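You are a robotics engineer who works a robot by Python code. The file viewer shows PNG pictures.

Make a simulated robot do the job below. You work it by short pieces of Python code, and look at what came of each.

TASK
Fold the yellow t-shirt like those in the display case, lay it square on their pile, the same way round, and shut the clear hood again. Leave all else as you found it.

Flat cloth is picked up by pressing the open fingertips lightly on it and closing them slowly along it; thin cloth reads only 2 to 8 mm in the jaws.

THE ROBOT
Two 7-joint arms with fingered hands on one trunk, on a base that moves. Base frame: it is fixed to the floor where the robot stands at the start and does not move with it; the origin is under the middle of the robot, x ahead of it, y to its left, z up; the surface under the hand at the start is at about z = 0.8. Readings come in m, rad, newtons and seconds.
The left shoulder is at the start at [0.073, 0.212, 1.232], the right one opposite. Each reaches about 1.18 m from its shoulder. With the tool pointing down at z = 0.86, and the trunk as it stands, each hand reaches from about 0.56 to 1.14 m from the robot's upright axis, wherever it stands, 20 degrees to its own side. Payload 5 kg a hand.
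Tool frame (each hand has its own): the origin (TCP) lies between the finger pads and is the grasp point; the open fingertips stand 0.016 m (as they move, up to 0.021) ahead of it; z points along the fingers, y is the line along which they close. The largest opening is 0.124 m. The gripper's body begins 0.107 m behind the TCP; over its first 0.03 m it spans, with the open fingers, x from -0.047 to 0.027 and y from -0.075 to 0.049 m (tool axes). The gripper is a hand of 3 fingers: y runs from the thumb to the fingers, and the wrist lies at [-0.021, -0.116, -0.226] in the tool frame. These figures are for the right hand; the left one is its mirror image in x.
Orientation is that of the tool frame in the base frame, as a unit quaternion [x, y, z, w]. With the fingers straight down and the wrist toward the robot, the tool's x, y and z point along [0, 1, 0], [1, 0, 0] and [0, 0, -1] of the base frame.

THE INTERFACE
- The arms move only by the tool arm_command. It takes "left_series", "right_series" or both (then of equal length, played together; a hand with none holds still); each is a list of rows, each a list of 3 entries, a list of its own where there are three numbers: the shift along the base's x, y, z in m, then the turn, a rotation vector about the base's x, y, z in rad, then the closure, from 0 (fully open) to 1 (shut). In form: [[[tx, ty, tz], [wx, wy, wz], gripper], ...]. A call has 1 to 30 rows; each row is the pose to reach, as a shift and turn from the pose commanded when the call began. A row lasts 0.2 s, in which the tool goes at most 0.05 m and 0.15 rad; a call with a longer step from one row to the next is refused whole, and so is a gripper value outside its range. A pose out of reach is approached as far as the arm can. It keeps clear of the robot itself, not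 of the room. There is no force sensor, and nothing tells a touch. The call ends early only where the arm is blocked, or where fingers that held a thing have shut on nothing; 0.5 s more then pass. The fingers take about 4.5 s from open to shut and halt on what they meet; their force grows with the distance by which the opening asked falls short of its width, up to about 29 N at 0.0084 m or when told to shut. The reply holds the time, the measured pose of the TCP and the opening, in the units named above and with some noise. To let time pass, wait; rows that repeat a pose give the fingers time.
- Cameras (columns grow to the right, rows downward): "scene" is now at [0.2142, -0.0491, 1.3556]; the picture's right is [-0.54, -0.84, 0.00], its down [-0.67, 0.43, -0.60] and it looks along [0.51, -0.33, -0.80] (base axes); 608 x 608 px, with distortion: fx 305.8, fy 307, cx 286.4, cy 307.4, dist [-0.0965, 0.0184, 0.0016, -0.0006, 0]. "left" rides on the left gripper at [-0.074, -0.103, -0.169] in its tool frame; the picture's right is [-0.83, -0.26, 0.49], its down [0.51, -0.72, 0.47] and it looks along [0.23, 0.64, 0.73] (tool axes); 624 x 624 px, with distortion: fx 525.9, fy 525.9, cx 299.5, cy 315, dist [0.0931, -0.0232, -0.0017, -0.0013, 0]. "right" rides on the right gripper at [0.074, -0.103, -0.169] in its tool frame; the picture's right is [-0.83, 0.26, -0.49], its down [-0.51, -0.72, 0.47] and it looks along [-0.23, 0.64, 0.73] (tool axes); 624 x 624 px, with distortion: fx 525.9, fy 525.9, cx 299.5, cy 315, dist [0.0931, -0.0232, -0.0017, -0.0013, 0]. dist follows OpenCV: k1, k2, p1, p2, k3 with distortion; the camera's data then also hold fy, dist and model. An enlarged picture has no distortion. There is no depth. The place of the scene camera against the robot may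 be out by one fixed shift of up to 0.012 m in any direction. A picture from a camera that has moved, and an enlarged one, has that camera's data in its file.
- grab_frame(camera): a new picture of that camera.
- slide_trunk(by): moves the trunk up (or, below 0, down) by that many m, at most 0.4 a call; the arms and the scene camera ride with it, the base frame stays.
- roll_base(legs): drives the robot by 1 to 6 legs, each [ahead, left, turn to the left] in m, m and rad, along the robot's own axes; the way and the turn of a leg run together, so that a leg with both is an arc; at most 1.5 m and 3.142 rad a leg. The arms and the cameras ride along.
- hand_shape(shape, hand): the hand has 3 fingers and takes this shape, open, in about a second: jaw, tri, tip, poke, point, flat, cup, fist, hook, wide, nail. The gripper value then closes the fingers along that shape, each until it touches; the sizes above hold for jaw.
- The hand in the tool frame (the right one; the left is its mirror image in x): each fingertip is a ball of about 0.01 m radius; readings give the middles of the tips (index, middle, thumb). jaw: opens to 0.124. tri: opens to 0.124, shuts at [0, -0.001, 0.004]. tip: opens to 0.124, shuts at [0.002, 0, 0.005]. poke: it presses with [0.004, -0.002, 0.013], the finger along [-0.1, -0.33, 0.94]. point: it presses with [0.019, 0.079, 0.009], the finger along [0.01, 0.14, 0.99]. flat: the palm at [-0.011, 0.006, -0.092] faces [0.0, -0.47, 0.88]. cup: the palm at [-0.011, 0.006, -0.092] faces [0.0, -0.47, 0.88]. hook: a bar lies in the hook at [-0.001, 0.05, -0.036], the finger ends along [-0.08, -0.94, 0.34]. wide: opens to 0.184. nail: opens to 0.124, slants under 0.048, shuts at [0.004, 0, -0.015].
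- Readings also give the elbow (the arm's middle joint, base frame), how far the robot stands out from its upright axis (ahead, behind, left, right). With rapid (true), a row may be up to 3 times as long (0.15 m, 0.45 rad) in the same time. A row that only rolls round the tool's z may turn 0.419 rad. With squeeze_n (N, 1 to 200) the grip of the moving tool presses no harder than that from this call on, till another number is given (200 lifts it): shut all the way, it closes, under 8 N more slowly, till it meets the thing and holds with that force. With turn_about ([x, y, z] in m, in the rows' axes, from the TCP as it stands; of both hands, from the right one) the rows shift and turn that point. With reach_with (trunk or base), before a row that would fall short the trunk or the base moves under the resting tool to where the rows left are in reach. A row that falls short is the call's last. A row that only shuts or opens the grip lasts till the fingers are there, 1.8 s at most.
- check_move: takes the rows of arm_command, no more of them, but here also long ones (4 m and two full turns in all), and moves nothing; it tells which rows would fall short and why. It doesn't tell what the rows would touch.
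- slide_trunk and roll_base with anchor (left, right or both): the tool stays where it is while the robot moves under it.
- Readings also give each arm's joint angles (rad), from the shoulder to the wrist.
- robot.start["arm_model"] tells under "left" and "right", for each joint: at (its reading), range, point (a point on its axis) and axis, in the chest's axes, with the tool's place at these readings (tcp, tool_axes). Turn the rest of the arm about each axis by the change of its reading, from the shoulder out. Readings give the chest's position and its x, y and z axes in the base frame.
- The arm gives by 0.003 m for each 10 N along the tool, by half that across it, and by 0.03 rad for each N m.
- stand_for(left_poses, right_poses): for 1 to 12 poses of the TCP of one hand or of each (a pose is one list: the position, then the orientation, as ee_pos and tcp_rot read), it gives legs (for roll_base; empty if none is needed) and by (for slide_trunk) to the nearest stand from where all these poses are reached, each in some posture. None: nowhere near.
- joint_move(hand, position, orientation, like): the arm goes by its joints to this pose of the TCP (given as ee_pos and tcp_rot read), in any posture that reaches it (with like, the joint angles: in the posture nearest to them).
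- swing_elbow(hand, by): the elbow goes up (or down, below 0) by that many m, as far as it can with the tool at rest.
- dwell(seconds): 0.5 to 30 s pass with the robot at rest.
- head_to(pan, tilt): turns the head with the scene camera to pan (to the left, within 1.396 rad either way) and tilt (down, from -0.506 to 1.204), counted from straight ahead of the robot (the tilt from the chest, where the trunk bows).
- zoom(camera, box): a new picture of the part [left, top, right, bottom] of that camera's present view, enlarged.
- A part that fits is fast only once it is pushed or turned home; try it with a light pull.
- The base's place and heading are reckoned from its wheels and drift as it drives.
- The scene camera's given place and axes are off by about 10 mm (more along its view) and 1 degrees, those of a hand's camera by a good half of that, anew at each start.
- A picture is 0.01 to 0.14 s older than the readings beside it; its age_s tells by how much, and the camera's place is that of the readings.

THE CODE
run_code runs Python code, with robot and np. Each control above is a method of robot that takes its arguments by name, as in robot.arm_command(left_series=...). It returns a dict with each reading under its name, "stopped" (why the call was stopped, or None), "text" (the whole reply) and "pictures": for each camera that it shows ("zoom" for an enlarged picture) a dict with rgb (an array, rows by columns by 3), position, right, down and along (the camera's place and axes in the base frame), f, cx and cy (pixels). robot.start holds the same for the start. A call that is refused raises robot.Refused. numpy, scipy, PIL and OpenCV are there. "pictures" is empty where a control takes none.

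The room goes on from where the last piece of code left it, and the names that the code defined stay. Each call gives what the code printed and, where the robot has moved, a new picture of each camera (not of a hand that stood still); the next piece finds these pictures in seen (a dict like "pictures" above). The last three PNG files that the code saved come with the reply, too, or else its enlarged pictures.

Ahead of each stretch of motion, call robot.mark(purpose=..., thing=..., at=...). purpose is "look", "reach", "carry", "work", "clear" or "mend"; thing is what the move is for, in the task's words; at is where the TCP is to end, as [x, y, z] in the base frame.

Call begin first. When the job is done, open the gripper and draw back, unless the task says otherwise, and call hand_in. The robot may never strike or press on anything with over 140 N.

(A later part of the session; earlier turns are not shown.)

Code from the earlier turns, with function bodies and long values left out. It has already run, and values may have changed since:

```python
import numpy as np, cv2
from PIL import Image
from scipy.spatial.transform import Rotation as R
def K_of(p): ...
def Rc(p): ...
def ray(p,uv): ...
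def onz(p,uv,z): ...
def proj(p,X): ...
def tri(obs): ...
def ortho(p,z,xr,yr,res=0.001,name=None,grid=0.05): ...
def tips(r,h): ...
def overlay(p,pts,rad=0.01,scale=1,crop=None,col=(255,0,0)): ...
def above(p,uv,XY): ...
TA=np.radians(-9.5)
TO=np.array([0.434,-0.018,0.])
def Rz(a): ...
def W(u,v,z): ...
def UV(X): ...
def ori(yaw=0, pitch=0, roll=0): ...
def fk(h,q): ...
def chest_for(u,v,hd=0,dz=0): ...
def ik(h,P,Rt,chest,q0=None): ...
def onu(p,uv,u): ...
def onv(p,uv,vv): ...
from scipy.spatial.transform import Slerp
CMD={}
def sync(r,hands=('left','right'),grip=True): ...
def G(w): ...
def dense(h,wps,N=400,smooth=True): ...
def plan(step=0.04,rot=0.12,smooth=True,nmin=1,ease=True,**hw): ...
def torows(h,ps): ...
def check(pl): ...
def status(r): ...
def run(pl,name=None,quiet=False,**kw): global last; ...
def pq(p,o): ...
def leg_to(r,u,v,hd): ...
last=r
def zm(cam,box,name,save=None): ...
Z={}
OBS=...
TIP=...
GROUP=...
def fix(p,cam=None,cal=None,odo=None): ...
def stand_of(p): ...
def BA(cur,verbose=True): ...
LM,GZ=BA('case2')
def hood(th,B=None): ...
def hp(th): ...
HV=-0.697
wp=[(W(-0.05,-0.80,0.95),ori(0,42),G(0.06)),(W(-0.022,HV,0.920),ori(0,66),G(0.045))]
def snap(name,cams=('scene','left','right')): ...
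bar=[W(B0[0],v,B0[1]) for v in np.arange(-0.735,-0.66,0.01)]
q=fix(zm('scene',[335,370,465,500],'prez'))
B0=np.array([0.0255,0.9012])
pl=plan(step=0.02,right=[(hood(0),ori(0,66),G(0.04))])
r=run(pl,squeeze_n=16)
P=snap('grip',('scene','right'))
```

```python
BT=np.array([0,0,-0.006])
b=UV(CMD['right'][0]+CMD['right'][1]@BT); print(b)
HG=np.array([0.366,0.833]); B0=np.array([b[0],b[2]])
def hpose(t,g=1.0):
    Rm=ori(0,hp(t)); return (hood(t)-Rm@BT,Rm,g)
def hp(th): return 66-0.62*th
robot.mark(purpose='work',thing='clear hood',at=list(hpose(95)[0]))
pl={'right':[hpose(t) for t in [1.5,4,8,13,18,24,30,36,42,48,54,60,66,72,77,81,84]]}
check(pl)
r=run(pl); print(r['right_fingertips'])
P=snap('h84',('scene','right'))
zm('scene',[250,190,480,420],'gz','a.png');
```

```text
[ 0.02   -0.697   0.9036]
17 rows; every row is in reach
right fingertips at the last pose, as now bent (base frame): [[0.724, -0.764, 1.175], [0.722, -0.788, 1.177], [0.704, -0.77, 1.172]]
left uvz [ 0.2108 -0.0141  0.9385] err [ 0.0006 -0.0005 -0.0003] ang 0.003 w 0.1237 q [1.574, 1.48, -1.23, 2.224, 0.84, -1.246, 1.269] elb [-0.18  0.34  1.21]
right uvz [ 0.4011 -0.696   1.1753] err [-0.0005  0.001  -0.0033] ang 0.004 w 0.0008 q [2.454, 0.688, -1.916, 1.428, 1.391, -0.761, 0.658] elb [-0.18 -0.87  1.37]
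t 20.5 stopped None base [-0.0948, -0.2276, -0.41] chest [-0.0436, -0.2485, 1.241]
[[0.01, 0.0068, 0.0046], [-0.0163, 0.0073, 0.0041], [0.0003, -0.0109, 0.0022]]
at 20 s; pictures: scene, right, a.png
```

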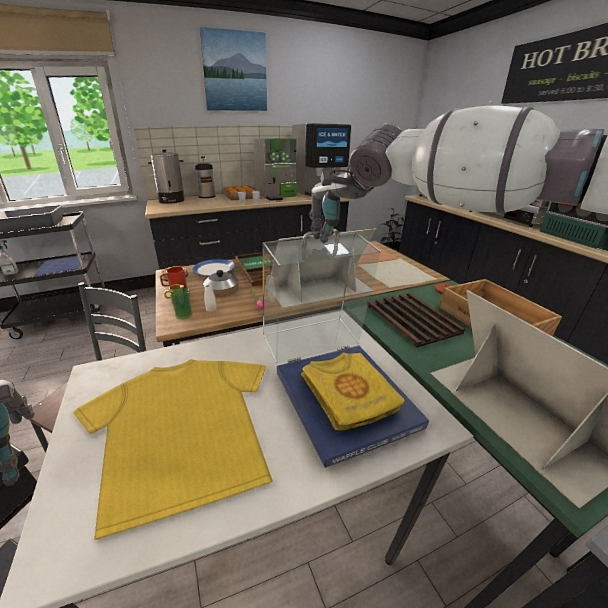

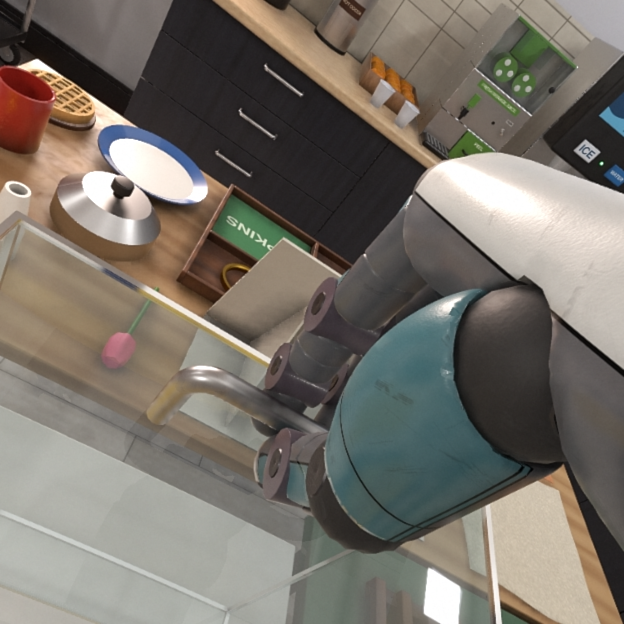

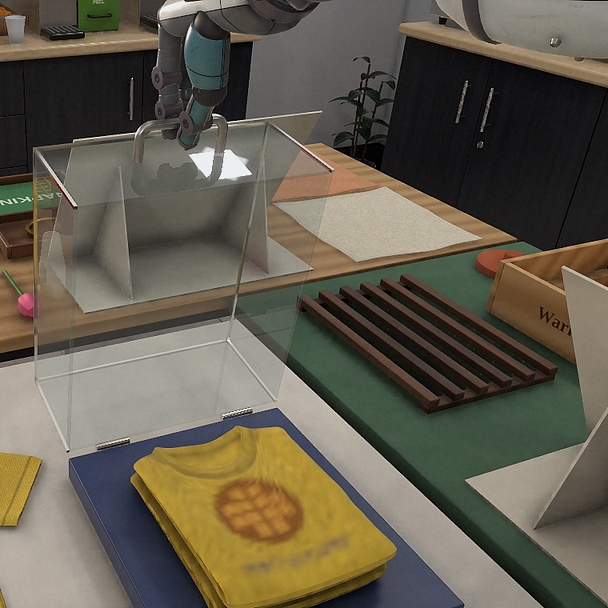

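```python
HG=np.array([0.366,0.833]); B0=B0+np.array([0.003,-0.0005])
r=run({'right':[hpose(t) for t in [87,90,92.5,94.5]]}); print(r['right_fingertips'])
e=(np.array(r['right_ee_pos'])-CMD['right'][0])@Rz(TA)
if abs(e[0])<0.0025 and not r['stopped']:
    r=run({'right':[hpose(t) for t in [96,97.5,99]]}); print(r['right_fingertips'])
P=snap('h99',('scene','right'))
zm('scene',[250,190,480,420],'gz','a.png');
```

```text
left uvz [ 0.2111 -0.0136  0.9378] err [ 0.0009 -0.     -0.001 ] ang 0.003 w 0.1237 q [1.573, 1.478, -1.232, 2.224, 0.838, -1.244, 1.271] elb [-0.18  0.34  1.21]
right uvz [ 0.4643 -0.6963  1.1621] err [ 0.0007  0.0007 -0.0014] ang 0.006 w 0.0015 q [2.365, 0.511, -1.859, 1.086, 1.604, -0.846, 0.393] elb [-0.11 -0.81  1.36]
t 21.6 stopped None base [-0.0947, -0.2276, -0.41] chest [-0.0432, -0.2481, 1.2419]
[[0.0087, 0.0058, 0.0042], [-0.0149, 0.0055, 0.0039], [0.0005, -0.01, 0.0027]]
left uvz [ 0.2105 -0.0139  0.9383] err [ 0.0002 -0.0003 -0.0005] ang 0.003 w 0.1237 q [1.573, 1.478, -1.232, 2.224, 0.838, -1.246, 1.271] elb [-0.18  0.34  1.21]
right uvz [ 0.49   -0.6963  1.1539] err [ 0.0006  0.0007 -0.0009] ang 0.005 w 0.0015 q [2.318, 0.417, -1.817, 0.901, 1.667, -0.908, 0.271] elb [-0.08 -0.78  1.34]
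t 22.6 stopped None base [-0.0948, -0.2276, -0.41] chest [-0.0439, -0.2479, 1.242]
[[0.0087, 0.0058, 0.0042], [-0.0149, 0.0055, 0.0039], [0.0005, -0.01, 0.0027]]
at 23 s; pictures: scene, right, a.png
```

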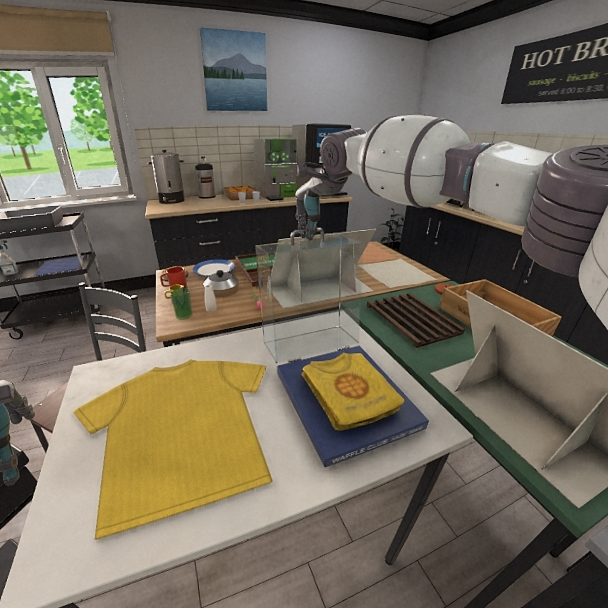

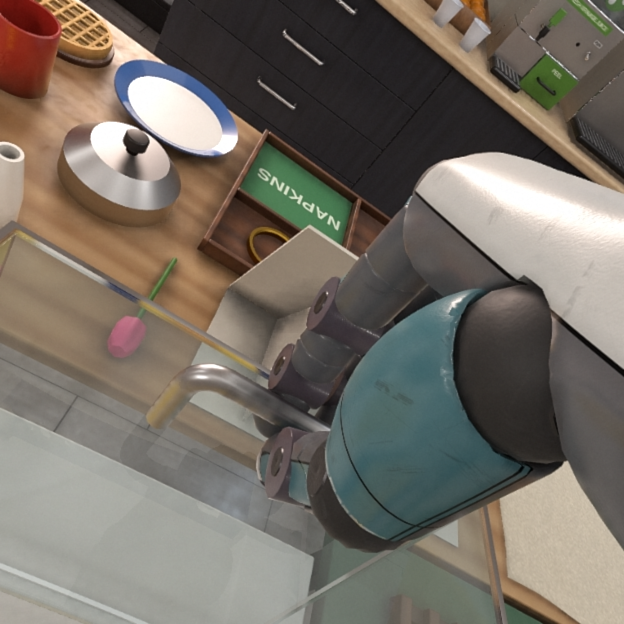

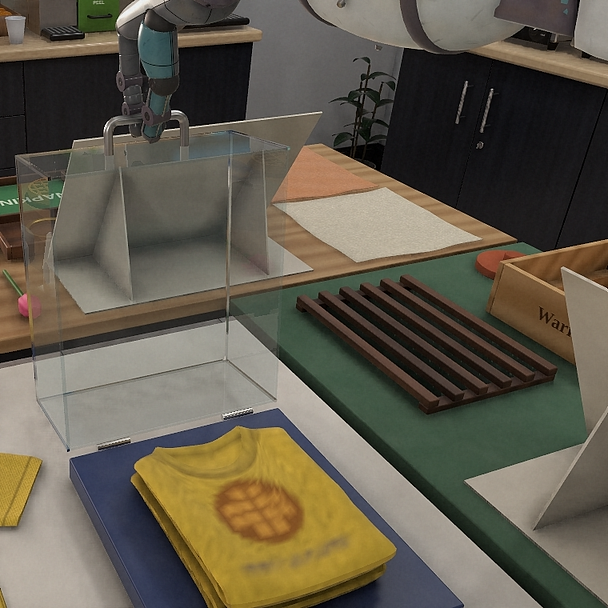

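```python
robot.mark(purpose='clear',thing='clear hood',at=list(hpose(100)[0]))
r=run({'right':[hpose(99.5,G(0.015)),hpose(100,G(0.028)),hpose(100.5,G(0.04)),hpose(100.5,G(0.048))]}); print(r['right_fingertips'])
P=snap('hrel',('scene','right'))
zm('scene',[250,190,400,340],'gz','a.png');
```

```text
left uvz [ 0.2101 -0.0138  0.939 ] err [-0.0002 -0.0002  0.0002] ang 0.000 w 0.1237 q [1.573, 1.478, -1.232, 2.224, 0.838, -1.244, 1.271] elb [-0.18  0.34  1.21]
right uvz [ 0.4974 -0.6978  1.1509] err [-0.0005 -0.0008 -0.0006] ang 0.003 w 0.0455 q [2.302, 0.386, -1.805, 0.836, 1.681, -0.925, 0.23] elb [-0.07 -0.77  1.34]
t 24.5 stopped None base [-0.0948, -0.2276, -0.41] chest [-0.0448, -0.2481, 1.242]
[[0.009, 0.034, 0.0046], [-0.0164, 0.0333, 0.005], [-0.0006, -0.0359, 0.0046]]
at 25 s; pictures: scene, right, a.png
```

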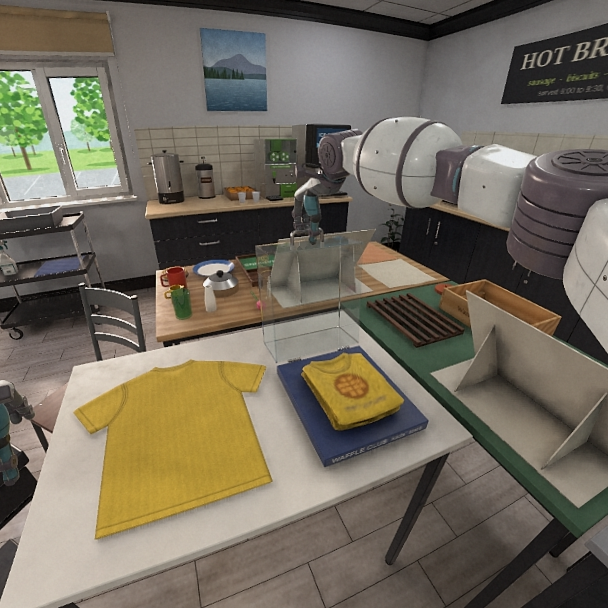

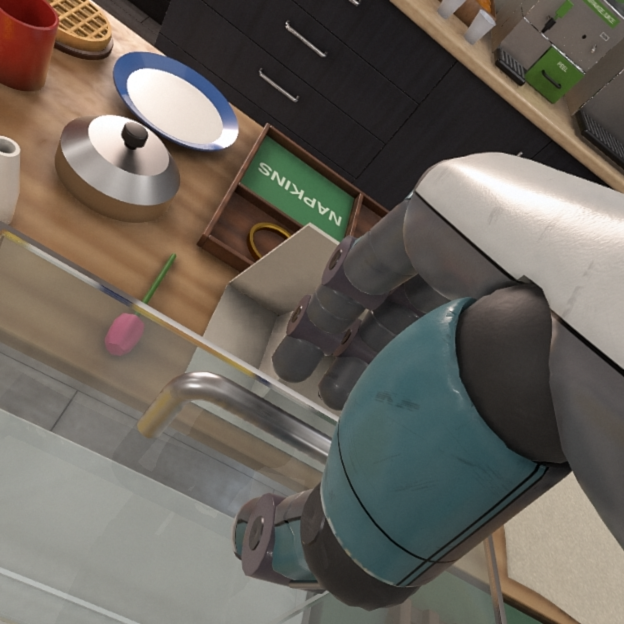

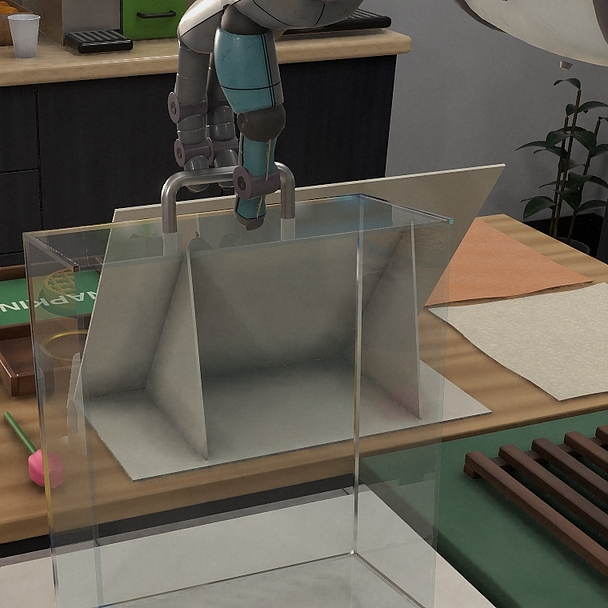

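```python
q=fix(zm('scene',[293,332,413,452],'pile3','a.png'))
ortho(q,0.868,(0.38,0.72),(-0.88,-0.58),0.0005,'b.png')
zm('scene',[295,355,375,435],'pile3b','c.png');
```

```text
at 25 s; pictures: a.png, b.png, c.png
```

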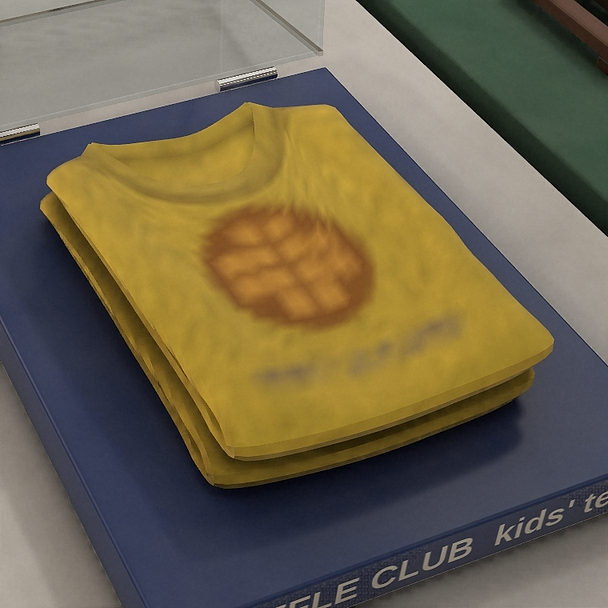

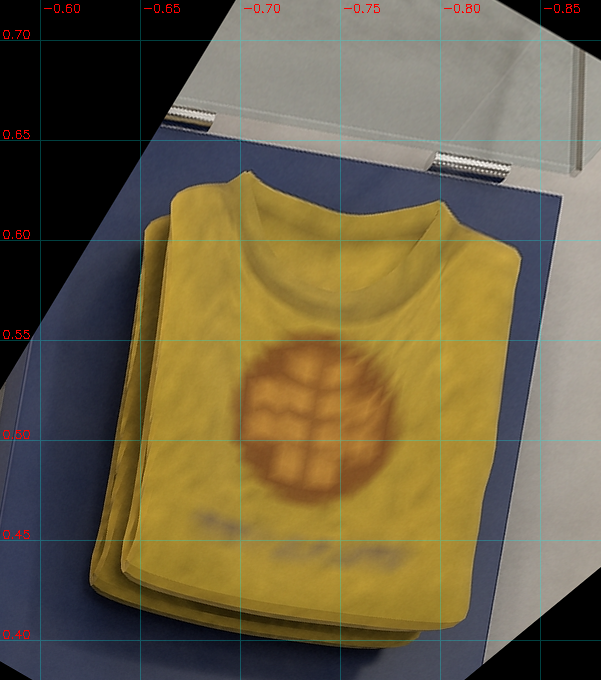

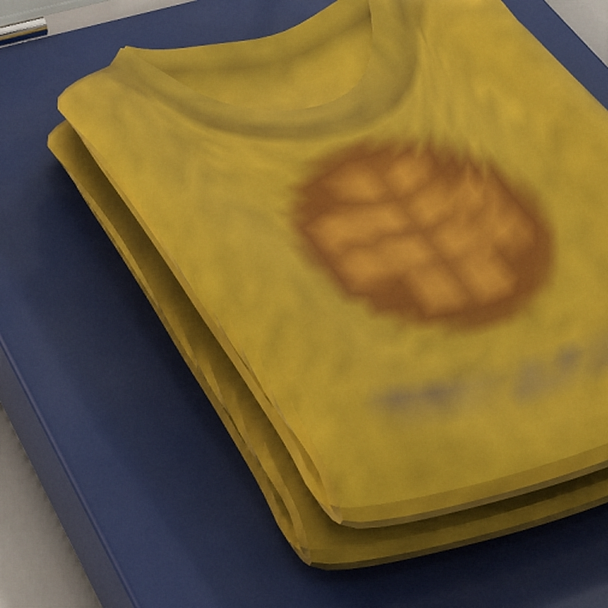

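```python
VC=-0.2865
sync(last,['left'],grip=False)
p0=UV(CMD['right'][0])
wr=[(W(p0[0]-0.012,p0[1],1.195),ori(0,4),G(0.045)),(W(0.40,-0.66,1.20),ori(10,4),G(0.045)),(W(0.22,-0.46,1.07),ori(48,0),G(0.04)),(W(0.10,-0.18,0.90),ori(84,0),G(0.036)),(W(0.088,-0.137,0.855),ori(88,0),G(0.036))]
wl=[(W(0.215,-0.014,0.94),ori(7,0),G(0.118)),(W(0.24,-0.014,0.94),ori(-5,0),G(0.10)),(W(0.32,-0.025,0.925),ori(-45,0),G(0.07)),(W(0.385,-0.048,0.885),ori(-76,0),G(0.042)),(W(0.39,-0.051,0.855),ori(-80,0),G(0.036))]
pl=plan(step=0.045,rot=0.135,left=wl,right=wr); check(pl);
```

```text
21 rows; every row is in reach
left fingertips at the last pose, as now bent (base frame): [[0.802, -0.204, 0.851], [0.827, -0.205, 0.85], [0.81, -0.061, 0.853]]
right fingertips at the last pose, as now bent (base frame): [[0.496, -0.133, 0.85], [0.52, -0.139, 0.85], [0.491, -0.203, 0.85]]
at 25 s; pictures: scene
```

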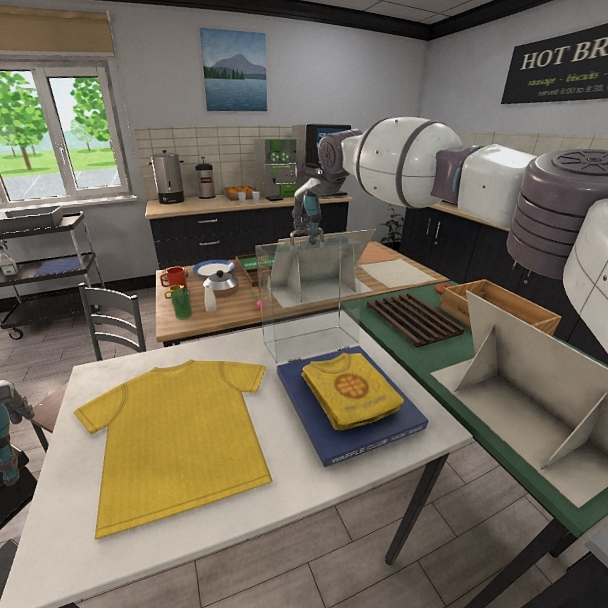

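```python
robot.mark(purpose='reach',thing='left side of the yellow t-shirt',at=list(W(0.088,-0.137,0.815)))
r=run(pl)
last=robot.head_to(pan=0.2,tilt=0.75)
P=snap('hov1')
print(last['left_fingertips'],last['right_fingertips'])
SH=[LM[k] for k in 'cuffLt cuffLl pitL shL colL colR shR cuffRt cuffRl pitR hemR hemL'.split()]
def down(h,z=0.81): return [np.r_[t[:2],z] for t in tips(last,h)]
def ov2(p,pts,more,**k):
    a=overlay(p,pts,0.002,**k); q=dict(p,rgb=a); return overlay(q,more,0.009,col=(0,0,255))
Image.fromarray(np.hstack([ov2(P['left'],SH,down('left')),ov2(P['right'],SH,down('right'))])).save('a.png')
```

```text
left uvz [ 0.3903 -0.0503  0.8549] err [ 0.0003  0.0007 -0.0001] ang 0.003 w 0.0357 q [1.587, 1.023, -1.159, 1.236, 1.923, -1.168, -1.126] elb [-0.03  0.21  1.12]
right uvz [ 0.0876 -0.1373  0.855 ] err [-0.0004 -0.0003  0.    ] ang 0.004 w 0.0365 q [2.004, 0.145, -1.841, 1.744, 1.627, -0.67, -0.253] elb [-0.01 -0.66  1.2 ]
t 29.8 stopped None base [-0.0948, -0.2276, -0.41] chest [-0.0449, -0.2482, 1.2421]
[[-0.008, 0.0265, 0.0052], [0.0154, 0.0275, 0.0048], [0.0001, -0.0293, 0.0042]] [[0.0092, 0.0274, 0.0044], [-0.0163, 0.0278, 0.0041], [0.0009, -0.029, 0.0039]]
at 31 s; pictures: scene, right, left, a.png
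```

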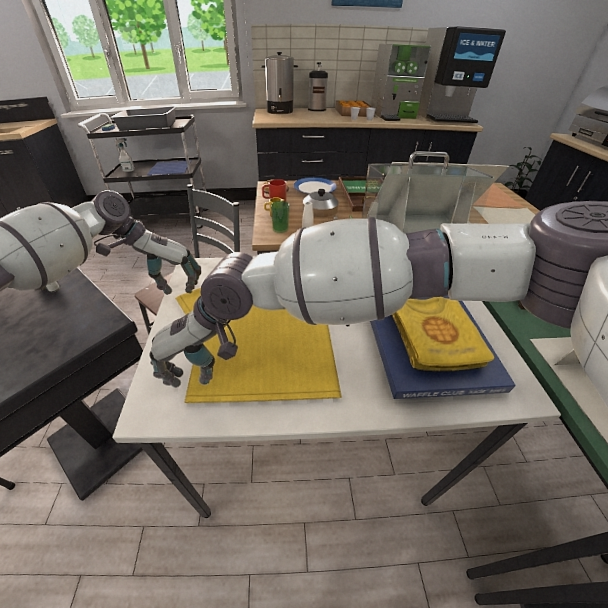

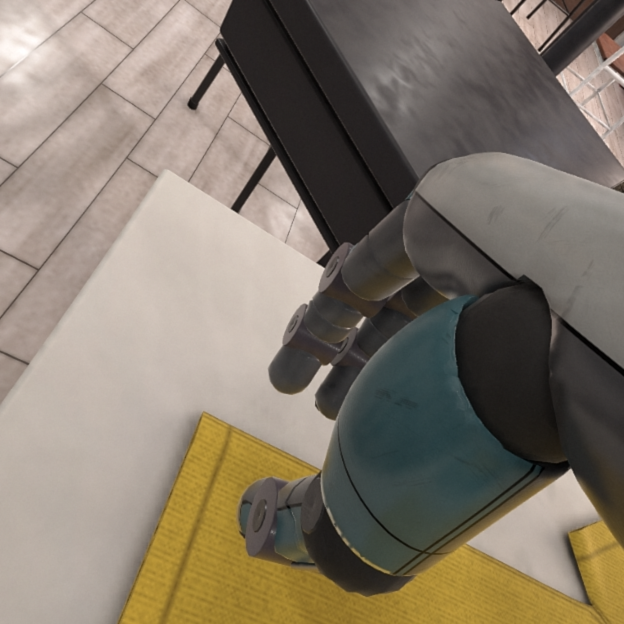

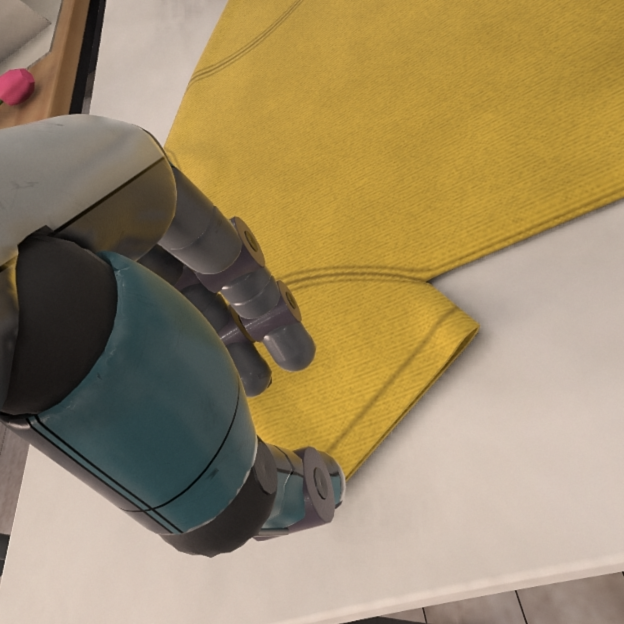

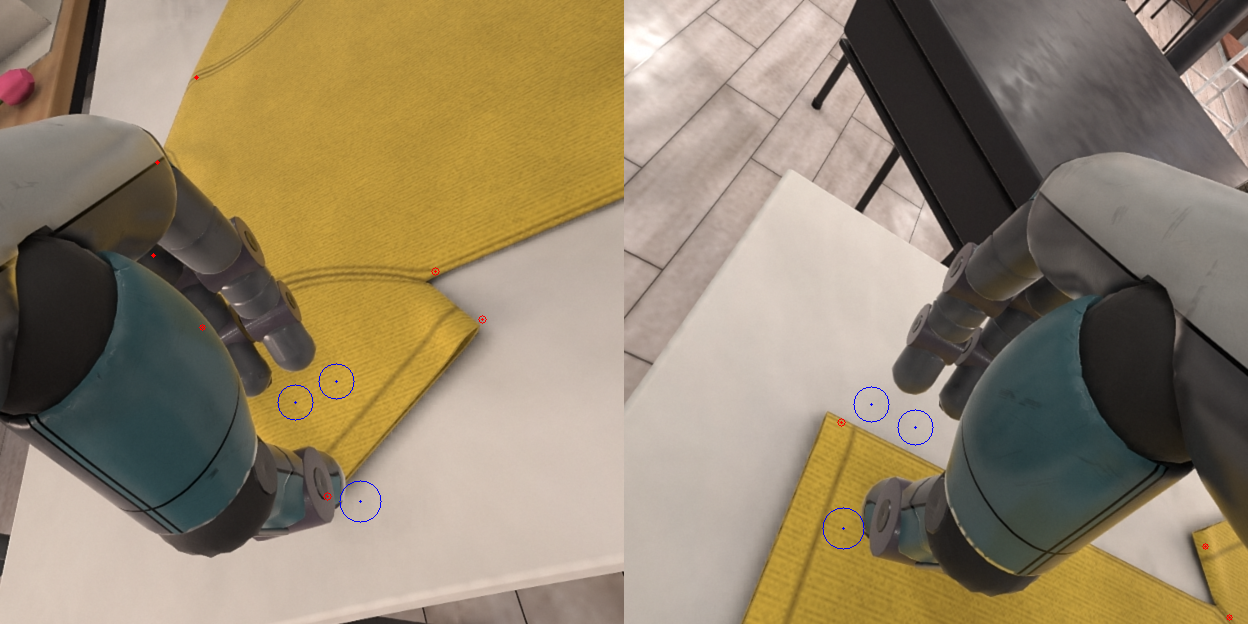

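```python
OBS['hov1_right']=dict(hemL=(203,412),tFL=(167,169),cuffLl=(568,533),pitL=(591,604))
OBS['hov1_left']=dict(cuffLl=(479,326),pitL=(429,280),colR=(190,76))
OBS['pre_right']=dict(hFL=(36,223))
OBS['grip_right']=dict(hFL=(50,155))
GROUP['tFL']='table'
TIP+=[('hov1_left','left',0,(294,351)),('hov1_right','right',0,(290,373))]
zm('scene',[105,325,235,455],'hz1','a.png'); zm('scene',[130,235,230,335],'hz2','b.png')
LM,GZ=BA('case2')
```

```text
cost 145.71651122856233 [('shirt2', 'colR', np.float64(3.9)), ('zs', 'colR', np.float64(12.3)), ('lift_right', 'shL', np.float64(1.7)), ('lift_right', 'colR', np.float64(2.3)), ('hov1_left', 'colR', np.float64(3.2)), ('zs', 'left', 2, np.float64(2.2)), ('zc', 'right', 2, np.float64(0.7)), ('zc', 'right', 0, np.float64(1.0)), ('z3', 'right', 0, np.float64(0.1)), ('z3', 'right', 1, np.float64(0.4)), ('z3', 'right', 2, np.float64(1.2)), ('start_left', 'left', 1, np.float64(0.5)), ('start_right', 'right', 1, np.float64(0.9)), ('lift_right', 'right', 0, np.float64(0.2)), ('lift_right', 'right', 1, np.float64(0.9)), ('hov1_left', 'left', 0, np.float64(0.5)), ('hov1_right', 'right', 0, np.float64(1.1))]
{'scene': array([ 0.012 ,  0.0071,  0.004 , -0.004 ,  0.0002, -0.011 ]), 'left': array([ 0.0435,  0.0047,  0.0047,  0.0011, -0.0029,  0.0021]), 'right': array([-0.0011, -0.0104,  0.0038,  0.0045, -0.0034, -0.0002])}
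{(np.int64(0), np.int64(0), np.int64(0)): array([ 0.0036, -0.0014, -0.0039])}
{'att': np.float64(0.8981114853007091), 'hood': np.float64(0.9561598246594284), 'shirt': np.float64(0.8035039906298574), 'table': np.float64(0.7985561591784411)} {'att': np.float64(0.004235128749436015), 'hood': np.float64(0.001554673796211864), 'shirt': np.float64(0.0018655942464209257), 'table': np.float64(0.002564389956622182)}
attL [ 0.0599 -0.6541  0.8981] [0.0024 0.0041 0.0042]
attR [ 0.0596 -0.7452  0.8982] [0.0026 0.0048 0.0043]
bFL [ 0.0575 -0.5655  0.7987] [0.0019 0.0024 0.0027]
bFR [ 0.0614 -0.829   0.7986] [0.0031 0.0027 0.0028]
colL [ 0.5147 -0.231   0.8029] [0.0031 0.0018 0.0021]
colR [ 0.4536 -0.3441  0.8401] [0.0031 0.0018 0.0026]
cuffLl [ 0.3158 -0.0834  0.8033] [0.0019 0.0014 0.0019]
cuffLt [ 0.4016 -0.0267  0.8035] [0.0028 0.0019 0.0021]
cuffRl [ 0.3144 -0.4865  0.8035] [0.0023 0.0016 0.0021]
cuffRt [ 0.4025 -0.5409  0.8035] [0.0028 0.002  0.0021]
hBL [ 0.3581 -0.5573  0.9561] [0.003  0.0025 0.0018]
hBR [ 0.3622 -0.823   0.9556] [0.0034 0.003  0.0018]
hFL [ 0.0565 -0.5628  0.9565] [0.0016 0.0015 0.0014]
hFR [ 0.0584 -0.8285  0.9564] [0.0019 0.0022 0.0017]
hemL [ 0.0688 -0.1218  0.8034] [0.002  0.0014 0.002 ]
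hemR [ 0.0709 -0.4508  0.8034] [0.0018 0.0018 0.0021]
pitL [ 0.3303 -0.1181  0.8019] [0.0019 0.0014 0.002 ]
pitR [ 0.3273 -0.4513  0.8035] [0.0025 0.0017 0.0021]
shL [ 0.4703 -0.1462  0.8037] [0.0029 0.0018 0.0021]
shR [ 0.4692 -0.4216  0.8036] [0.0034 0.002  0.0021]
tBL [0.6055 0.0143 0.7983] [0.0053 0.0029 0.0027]
tBR [ 0.6045 -0.9129  0.7988] [0.0066 0.0051 0.0027]
tFL [-0.0064  0.0133  0.7986] [0.0024 0.0034 0.0028]
tFR [-0.0026 -0.9214  0.7985] [0.0023 0.0029 0.0026]
at 31 s; pictures: a.png, b.png
```

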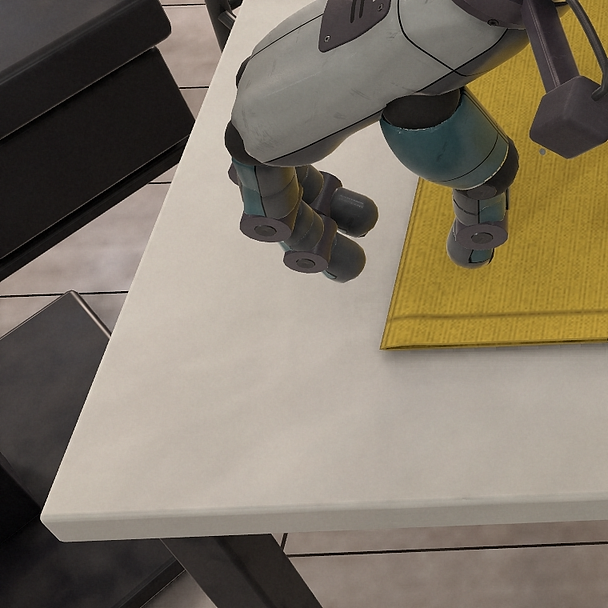

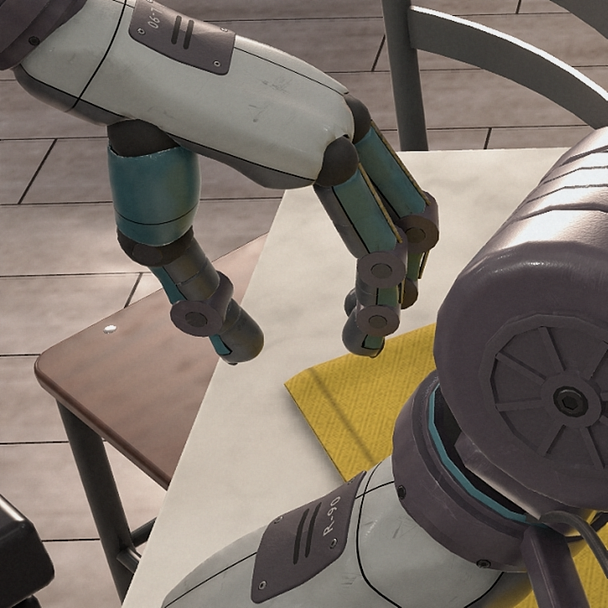

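```python
OBS['hov1_left']=dict(cuffLl=(479,326),pitL=(429,280),shR=(191,76))
OBS['hz1']=dict(hemL=(381,348),tFL=(41,518))
OBS['hz2']=dict(cuffLt=(284,385),tBL=(298,150))
TIP+=[('hz1','right',0,(342,259)),('hz1','right',1,(356,215)),('hz1','right',2,(469,247)),('hz2','left',2,(243,341)),('hz2','left',0,(362,337))]
OBS['hz2'].pop('tBL')
LM,GZ=BA('case2')
print(UV(onz(fix(Z['hov1_right']),(203,412),GZ['shirt'])),UV(onz(fix(Z['hov1_left']),(479,326),GZ['shirt'])),UV(onz(fix(Z['hov1_left']),(348,478),GZ['shirt'])))
```

```text
cost 38.929230456087645 [('zs', 'left', 2, np.float64(2.2)), ('zc', 'right', 2, np.float64(0.6)), ('zc', 'right', 0, np.float64(1.4)), ('z3', 'right', 0, np.float64(0.3)), ('z3', 'right', 1, np.float64(0.3)), ('z3', 'right', 2, np.float64(1.3)), ('start_left', 'left', 1, np.float64(0.5)), ('start_right', 'right', 1, np.float64(1.0)), ('lift_right', 'right', 0, np.float64(0.3)), ('lift_right', 'right', 1, np.float64(1.0)), ('hov1_left', 'left', 0, np.float64(0.6)), ('hov1_right', 'right', 0, np.float64(1.1)), ('hz1', 'right', 0, np.float64(1.9)), ('hz1', 'right', 1, np.float64(1.5)), ('hz1', 'right', 2, np.float64(1.5)), ('hz2', 'left', 2, np.float64(1.9)), ('hz2', 'left', 0, np.float64(1.8))]
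{'scene': array([ 0.0059,  0.0102,  0.0048, -0.0024,  0.0032, -0.0126]), 'left': array([ 0.0276,  0.0003, -0.0011,  0.0003,  0.0012,  0.0056]), 'right': array([-0.0045, -0.0185,  0.0064,  0.0026, -0.0026,  0.002 ])}
{(np.int64(0), np.int64(0), np.int64(0)): array([ 0.0005, -0.0026,  0.0003])}
{'att': np.float64(0.8993661246235115), 'hood': np.float64(0.9562461951883657), 'shirt': np.float64(0.8022602490876558), 'table': np.float64(0.7984496246709923)} {'att': np.float64(0.004191626176171975), 'hood': np.float64(0.0015281111660759002), 'shirt': np.float64(0.0017879134222914114), 'table': np.float64(0.0023942553471249595)}
attL [ 0.0604 -0.6539  0.8993] [0.0025 0.0041 0.0042]
attR [ 0.0607 -0.7451  0.8994] [0.0026 0.0048 0.0042]
bFL [ 0.0587 -0.5661  0.7986] [0.0019 0.0023 0.0026]
bFR [ 0.0644 -0.8314  0.7984] [0.003  0.0026 0.0026]
colL [ 0.5175 -0.2305  0.802 ] [0.003  0.0016 0.002 ]
colR [ 0.5182 -0.3362  0.8022] [0.0033 0.0016 0.002 ]
cuffLl [ 0.3155 -0.0817  0.8027] [0.0019 0.0012 0.0018]
cuffLt [ 0.4029 -0.025   0.8022] [0.0027 0.0017 0.002 ]
cuffRl [ 0.3183 -0.4871  0.8022] [0.0022 0.0015 0.002 ]
cuffRt [ 0.4081 -0.5419  0.8022] [0.0027 0.0019 0.002 ]
hBL [ 0.3614 -0.5574  0.9562] [0.003  0.0024 0.0018]
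hBR [ 0.3672 -0.8251  0.9558] [0.0033 0.0029 0.0017]
hFL [ 0.0572 -0.5635  0.9565] [0.0016 0.0014 0.0014]
hFR [ 0.0603 -0.8297  0.9565] [0.0019 0.0022 0.0016]
hemL [ 0.0681 -0.1212  0.8022] [0.0016 0.0012 0.002 ]
hemR [ 0.072  -0.4515  0.8022] [0.0017 0.0017 0.002 ]
pitL [ 0.3294 -0.1163  0.8014] [0.0019 0.0012 0.0019]
pitR [ 0.3313 -0.4517  0.8022] [0.0024 0.0016 0.002 ]
shL [ 0.4727 -0.1452  0.8025] [0.0029 0.0016 0.002 ]
shR [ 0.4741 -0.4217  0.8029] [0.0027 0.0018 0.002 ]
tBL [0.6084 0.015  0.7983] [0.005  0.0025 0.0026]
tBR [ 0.6155 -0.9174  0.7986] [0.0063 0.005  0.0025]
tFL [-0.0064  0.0116  0.7986] [0.0018 0.0023 0.0025]
tFR [ 0.0005 -0.9235  0.7983] [0.0022 0.0028 0.0025]
[ 0.0632 -0.1193  0.8023] [ 0.3175 -0.0843  0.8023] [ 0.3918 -0.0354  0.8023]
at 31 s; pictures: none, as the robot has not moved
```

```python
def line(h,p,Rm,g,fr):
    p0,R0_,g0=CMD[h]; sl=Slerp([0,1],R.from_matrix([R0_,Rm]))
    return [(p0+(p-p0)*f,sl(f).as_matrix(),g0+(g-g0)*f) for f in fr]
fr=[0.35,0.7,0.88,0.96,1.0]
r=run({'left':line('left',W(0.39,-0.053,0.8135),ori(-80),G(0.036),fr),'right':line('right',W(0.084,-0.138,0.8135),ori(88),G(0.036),fr)})
print(r['left_fingertips'],r['right_fingertips'])
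P=snap('dn1')
print(robot.grab_frame(camera='left').keys())
zm('scene',[150,350,220,420],'t','a.png'); zm('left',[230,300,450,520],'t','b.png');zm('right',[190,340,410,560],'t','c.png');
```

```text
left uvz [ 0.3905 -0.0533  0.8189] err [ 0.0005 -0.0003  0.0054] ang 0.013 w 0.0355 q [1.534, 0.998, -1.147, 1.201, 1.925, -1.131, -1.169] elb [-0.02  0.21  1.1 ]
right uvz [ 0.0828 -0.1382  0.8154] err [-0.0012 -0.0002  0.0019] ang 0.004 w 0.0362 q [1.96, 0.134, -1.881, 1.721, 1.581, -0.632, -0.253] elb [-0.01 -0.66  1.18]
t 32.5 stopped None base [-0.0948, -0.2276, -0.41] chest [-0.0463, -0.2484, 1.2421]
[[-0.0083, 0.0251, 0.0045], [0.0145, 0.027, 0.0039], [0.0001, -0.0293, 0.0042]] [[0.0092, 0.0274, 0.0044], [-0.0163, 0.0278, 0.0041], [0.0009, -0.029, 0.0039]]
dict_keys(['stopped', 'text', 'taken', 'pictures'])
at 32 s; pictures: scene, right, left, a.png, b.png, c.png
```

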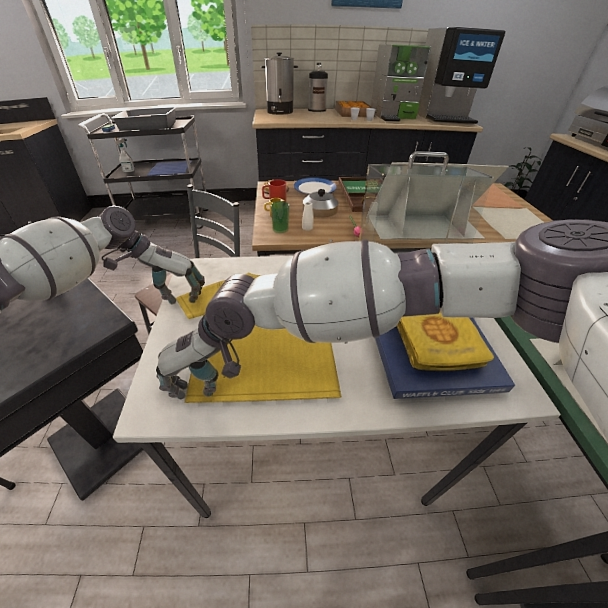

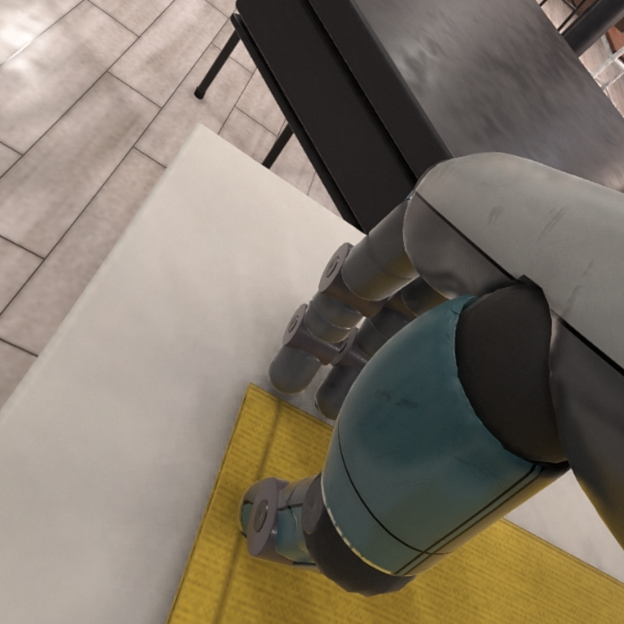

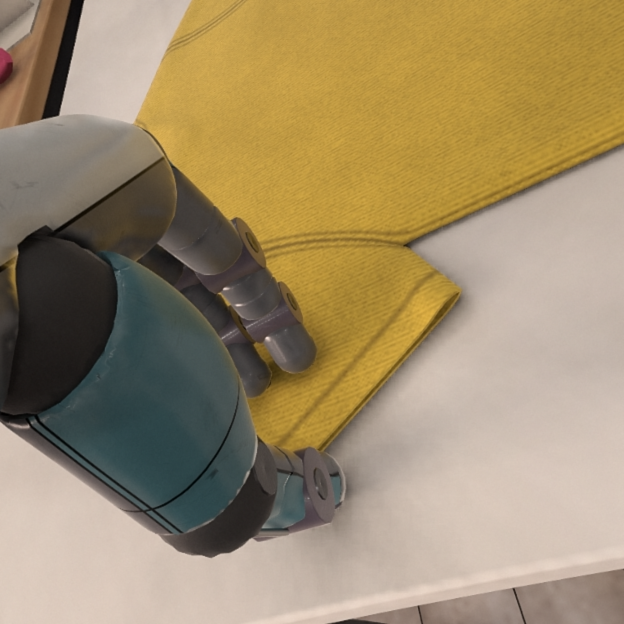

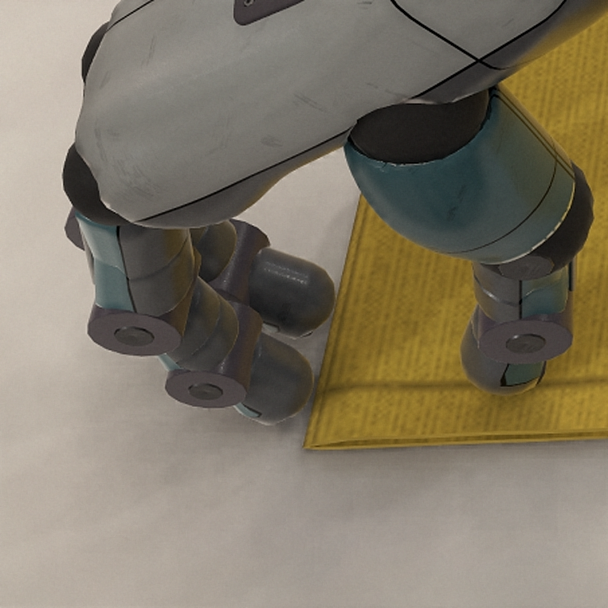

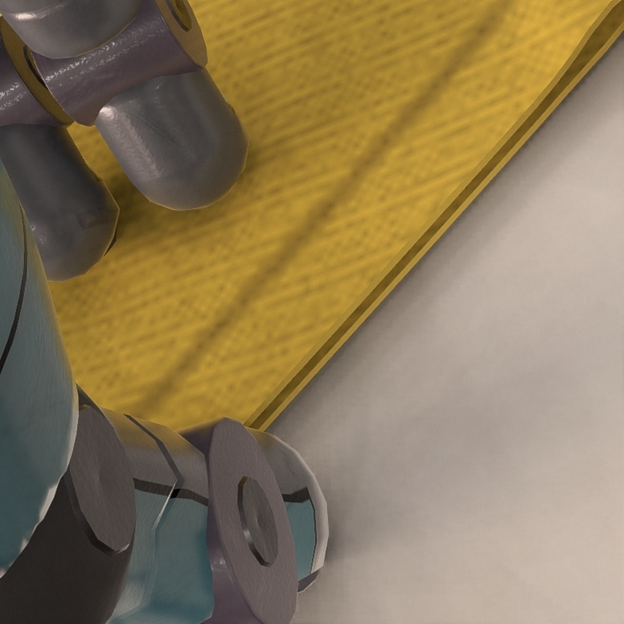

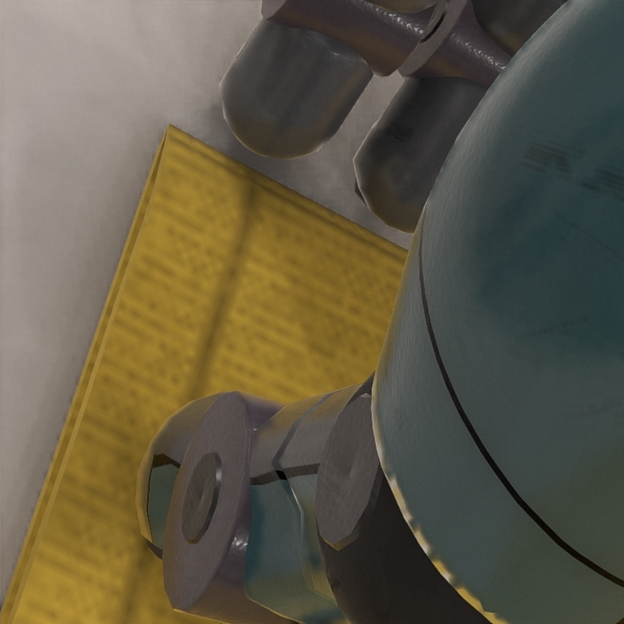

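```python
def pinch_rows(h,yaw,pitch,z,side,comp=0.5,ws=(0.036,0.031,0.026,0.021,0.016,0.012,0,0),zs=None):
    p=CMD[h][0].copy(); Rm=ori(yaw,pitch); y=ori(yaw)[:,1]; out=[]
    for i,w in enumerate(ws):
        q=p+y*side*comp*(ws[0]-w)/2; q[2]=z if zs is None else zs[i]
        out.append((q,Rm,G(w)))
    return out
robot.mark(purpose='work',thing='left side of the yellow t-shirt',at=list(W(0.084,-0.146,0.814)))
r=run({'left':pinch_rows('left',-80,2.5,0.8160,+1),'right':pinch_rows('right',88,-1.5,0.8130,-1)},squeeze_n=20)
print(r['left_fingertips'],r['right_fingertips'])
P=snap('cl1')
zm('scene',[150,350,220,420],'t','a.png'); zm('left',[200,300,420,520],'t','b.png');zm('right',[190,320,410,540],'t','c.png');
```

```text
left uvz [ 0.3916 -0.0614  0.8174] err [0.     0.0005 0.0014] ang 0.003 w 0.0088 q [1.518, 0.991, -1.129, 1.197, 1.948, -1.121, -1.18] elb [-0.03  0.2   1.1 ]
right uvz [ 0.0826 -0.1472  0.8135] err [-0.0011 -0.0002  0.0005] ang 0.003 w 0.0123 q [1.969, 0.141, -1.887, 1.728, 1.576, -0.651, -0.246] elb [-0.01 -0.66  1.18]
t 34.6 stopped None base [-0.0948, -0.2276, -0.41] chest [-0.0454, -0.2479, 1.2422]
[[-0.0078, 0.0104, 0.003], [0.0162, 0.0098, 0.0032], [-0.0003, -0.003, 0.0001]] [[0.009, 0.0128, 0.0025], [-0.0149, 0.011, 0.0017], [0.0017, -0.0046, -0.0005]]
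at 35 s; pictures: scene, right, left, a.png, b.png, c.png
```

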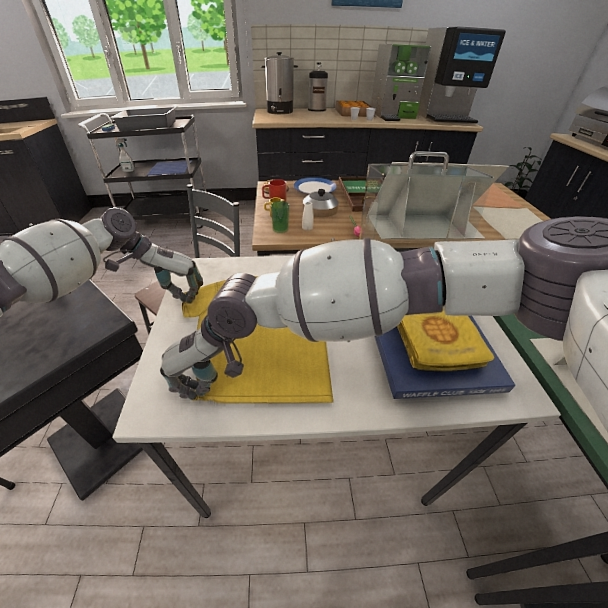

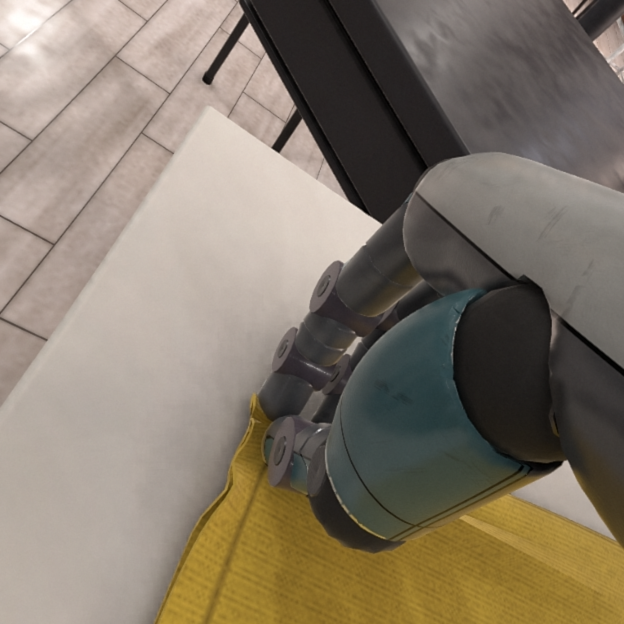

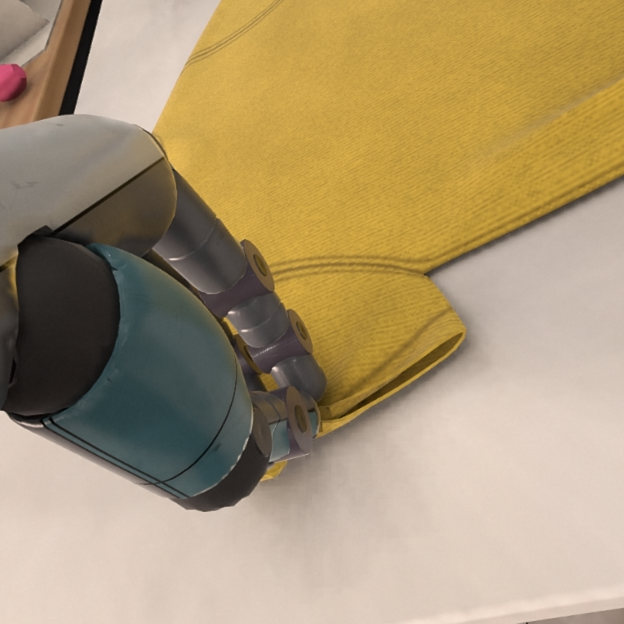

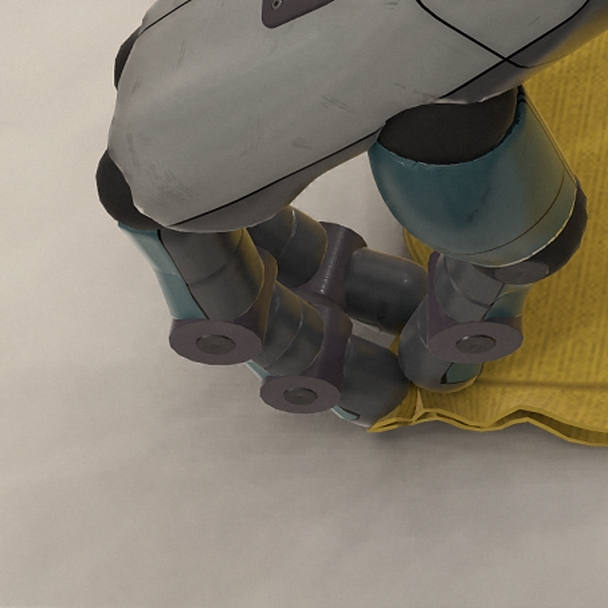

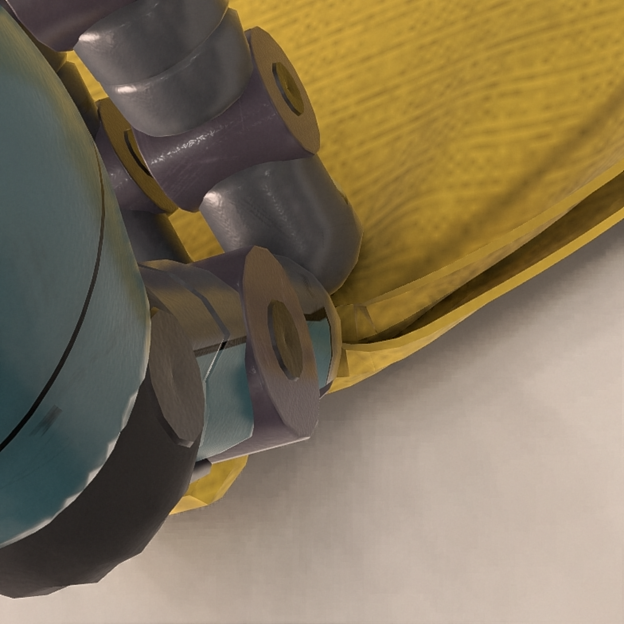

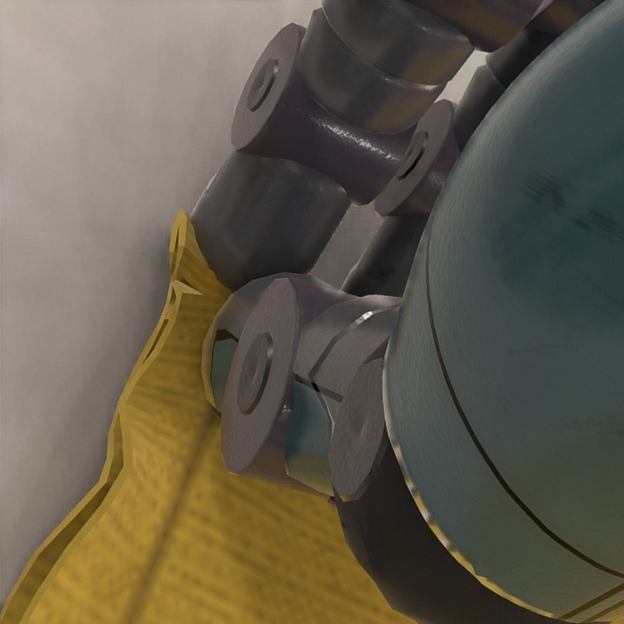

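```python
def orthoT(p,z,ur,vr,res=0.001,name=None,grid=0.05,raw=False):
    us=np.arange(ur[1],ur[0],-res); vs=np.arange(vr[1],vr[0],-res)
    V,U=np.meshgrid(vs,us); Pw=np.stack([U.ravel(),V.ravel(),np.full(U.size,z)],1)@Rz(TA).T+TO
    c=(Pw-np.array(p['position']))@Rc(p).T
    uv=proj(p,Pw); bad=(c[:,2]<0.01)|(np.hypot(c[:,0],c[:,1])/np.maximum(c[:,2],1e-6)>1.7); uv[bad]=-10
    uv=uv.reshape(U.shape+(2,)).astype(np.float32)
    im=cv2.remap(np.ascontiguousarray(p['rgb']),uv[...,0],uv[...,1],cv2.INTER_CUBIC)
    if raw: return im
    ov=im.copy()
    U_=np.arange(np.ceil(ur[0]/grid)*grid,ur[1],grid); V_=np.arange(np.ceil(vr[0]/grid)*grid,vr[1],grid)
    for x in U_: k=int(round((ur[1]-x)/res)); cv2.line(ov,(0,k),(im.shape[1],k),(0,255,255),1)
    for y in V_: k=int(round((vr[1]-y)/res)); cv2.line(ov,(k,0),(k,im.shape[0]),(0,255,255),1)
    im=cv2.addWeighted(im,0.72,ov,0.28,0)
    for x in U_: cv2.putText(im,'%.2f'%x,(2,int(round((ur[1]-x)/res))-2),0,0.4,(255,0,0),1)
    for y in V_: cv2.putText(im,'%.2f'%y,(int(round((vr[1]-y)/res))+2,12),0,0.4,(255,0,0),1)
    if name: Image.fromarray(im).save(name)
    return im
def views(P,z=0.803,ur=(0.0,0.6),vr=(-0.6,0.0),name='a.png',cams=('scene','left','right'),res=0.001):
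    Image.fromarray(np.hstack([orthoT(P[c],z,ur,vr,res) for c in cams])).save(name)
q=fix(zm('scene',[150,230,370,450],'t'))
views(dict(P,scene=q),cams=('scene','left'))
print(UV(onz(P['left'],(187,62),0.803)),UV(onz(P['left'],(424,273),0.803)),UV(onz(fix(Z['dn1_left']),(168,49),0.803)),UV(onz(fix(Z['dn1_left']),(406,244),0.803)))
```

```text
[ 0.467  -0.4174  0.803 ] [ 0.3296 -0.1082  0.803 ] [ 0.4769 -0.4234  0.803 ] [ 0.332  -0.1176  0.803 ]
at 35 s; pictures: a.png
```

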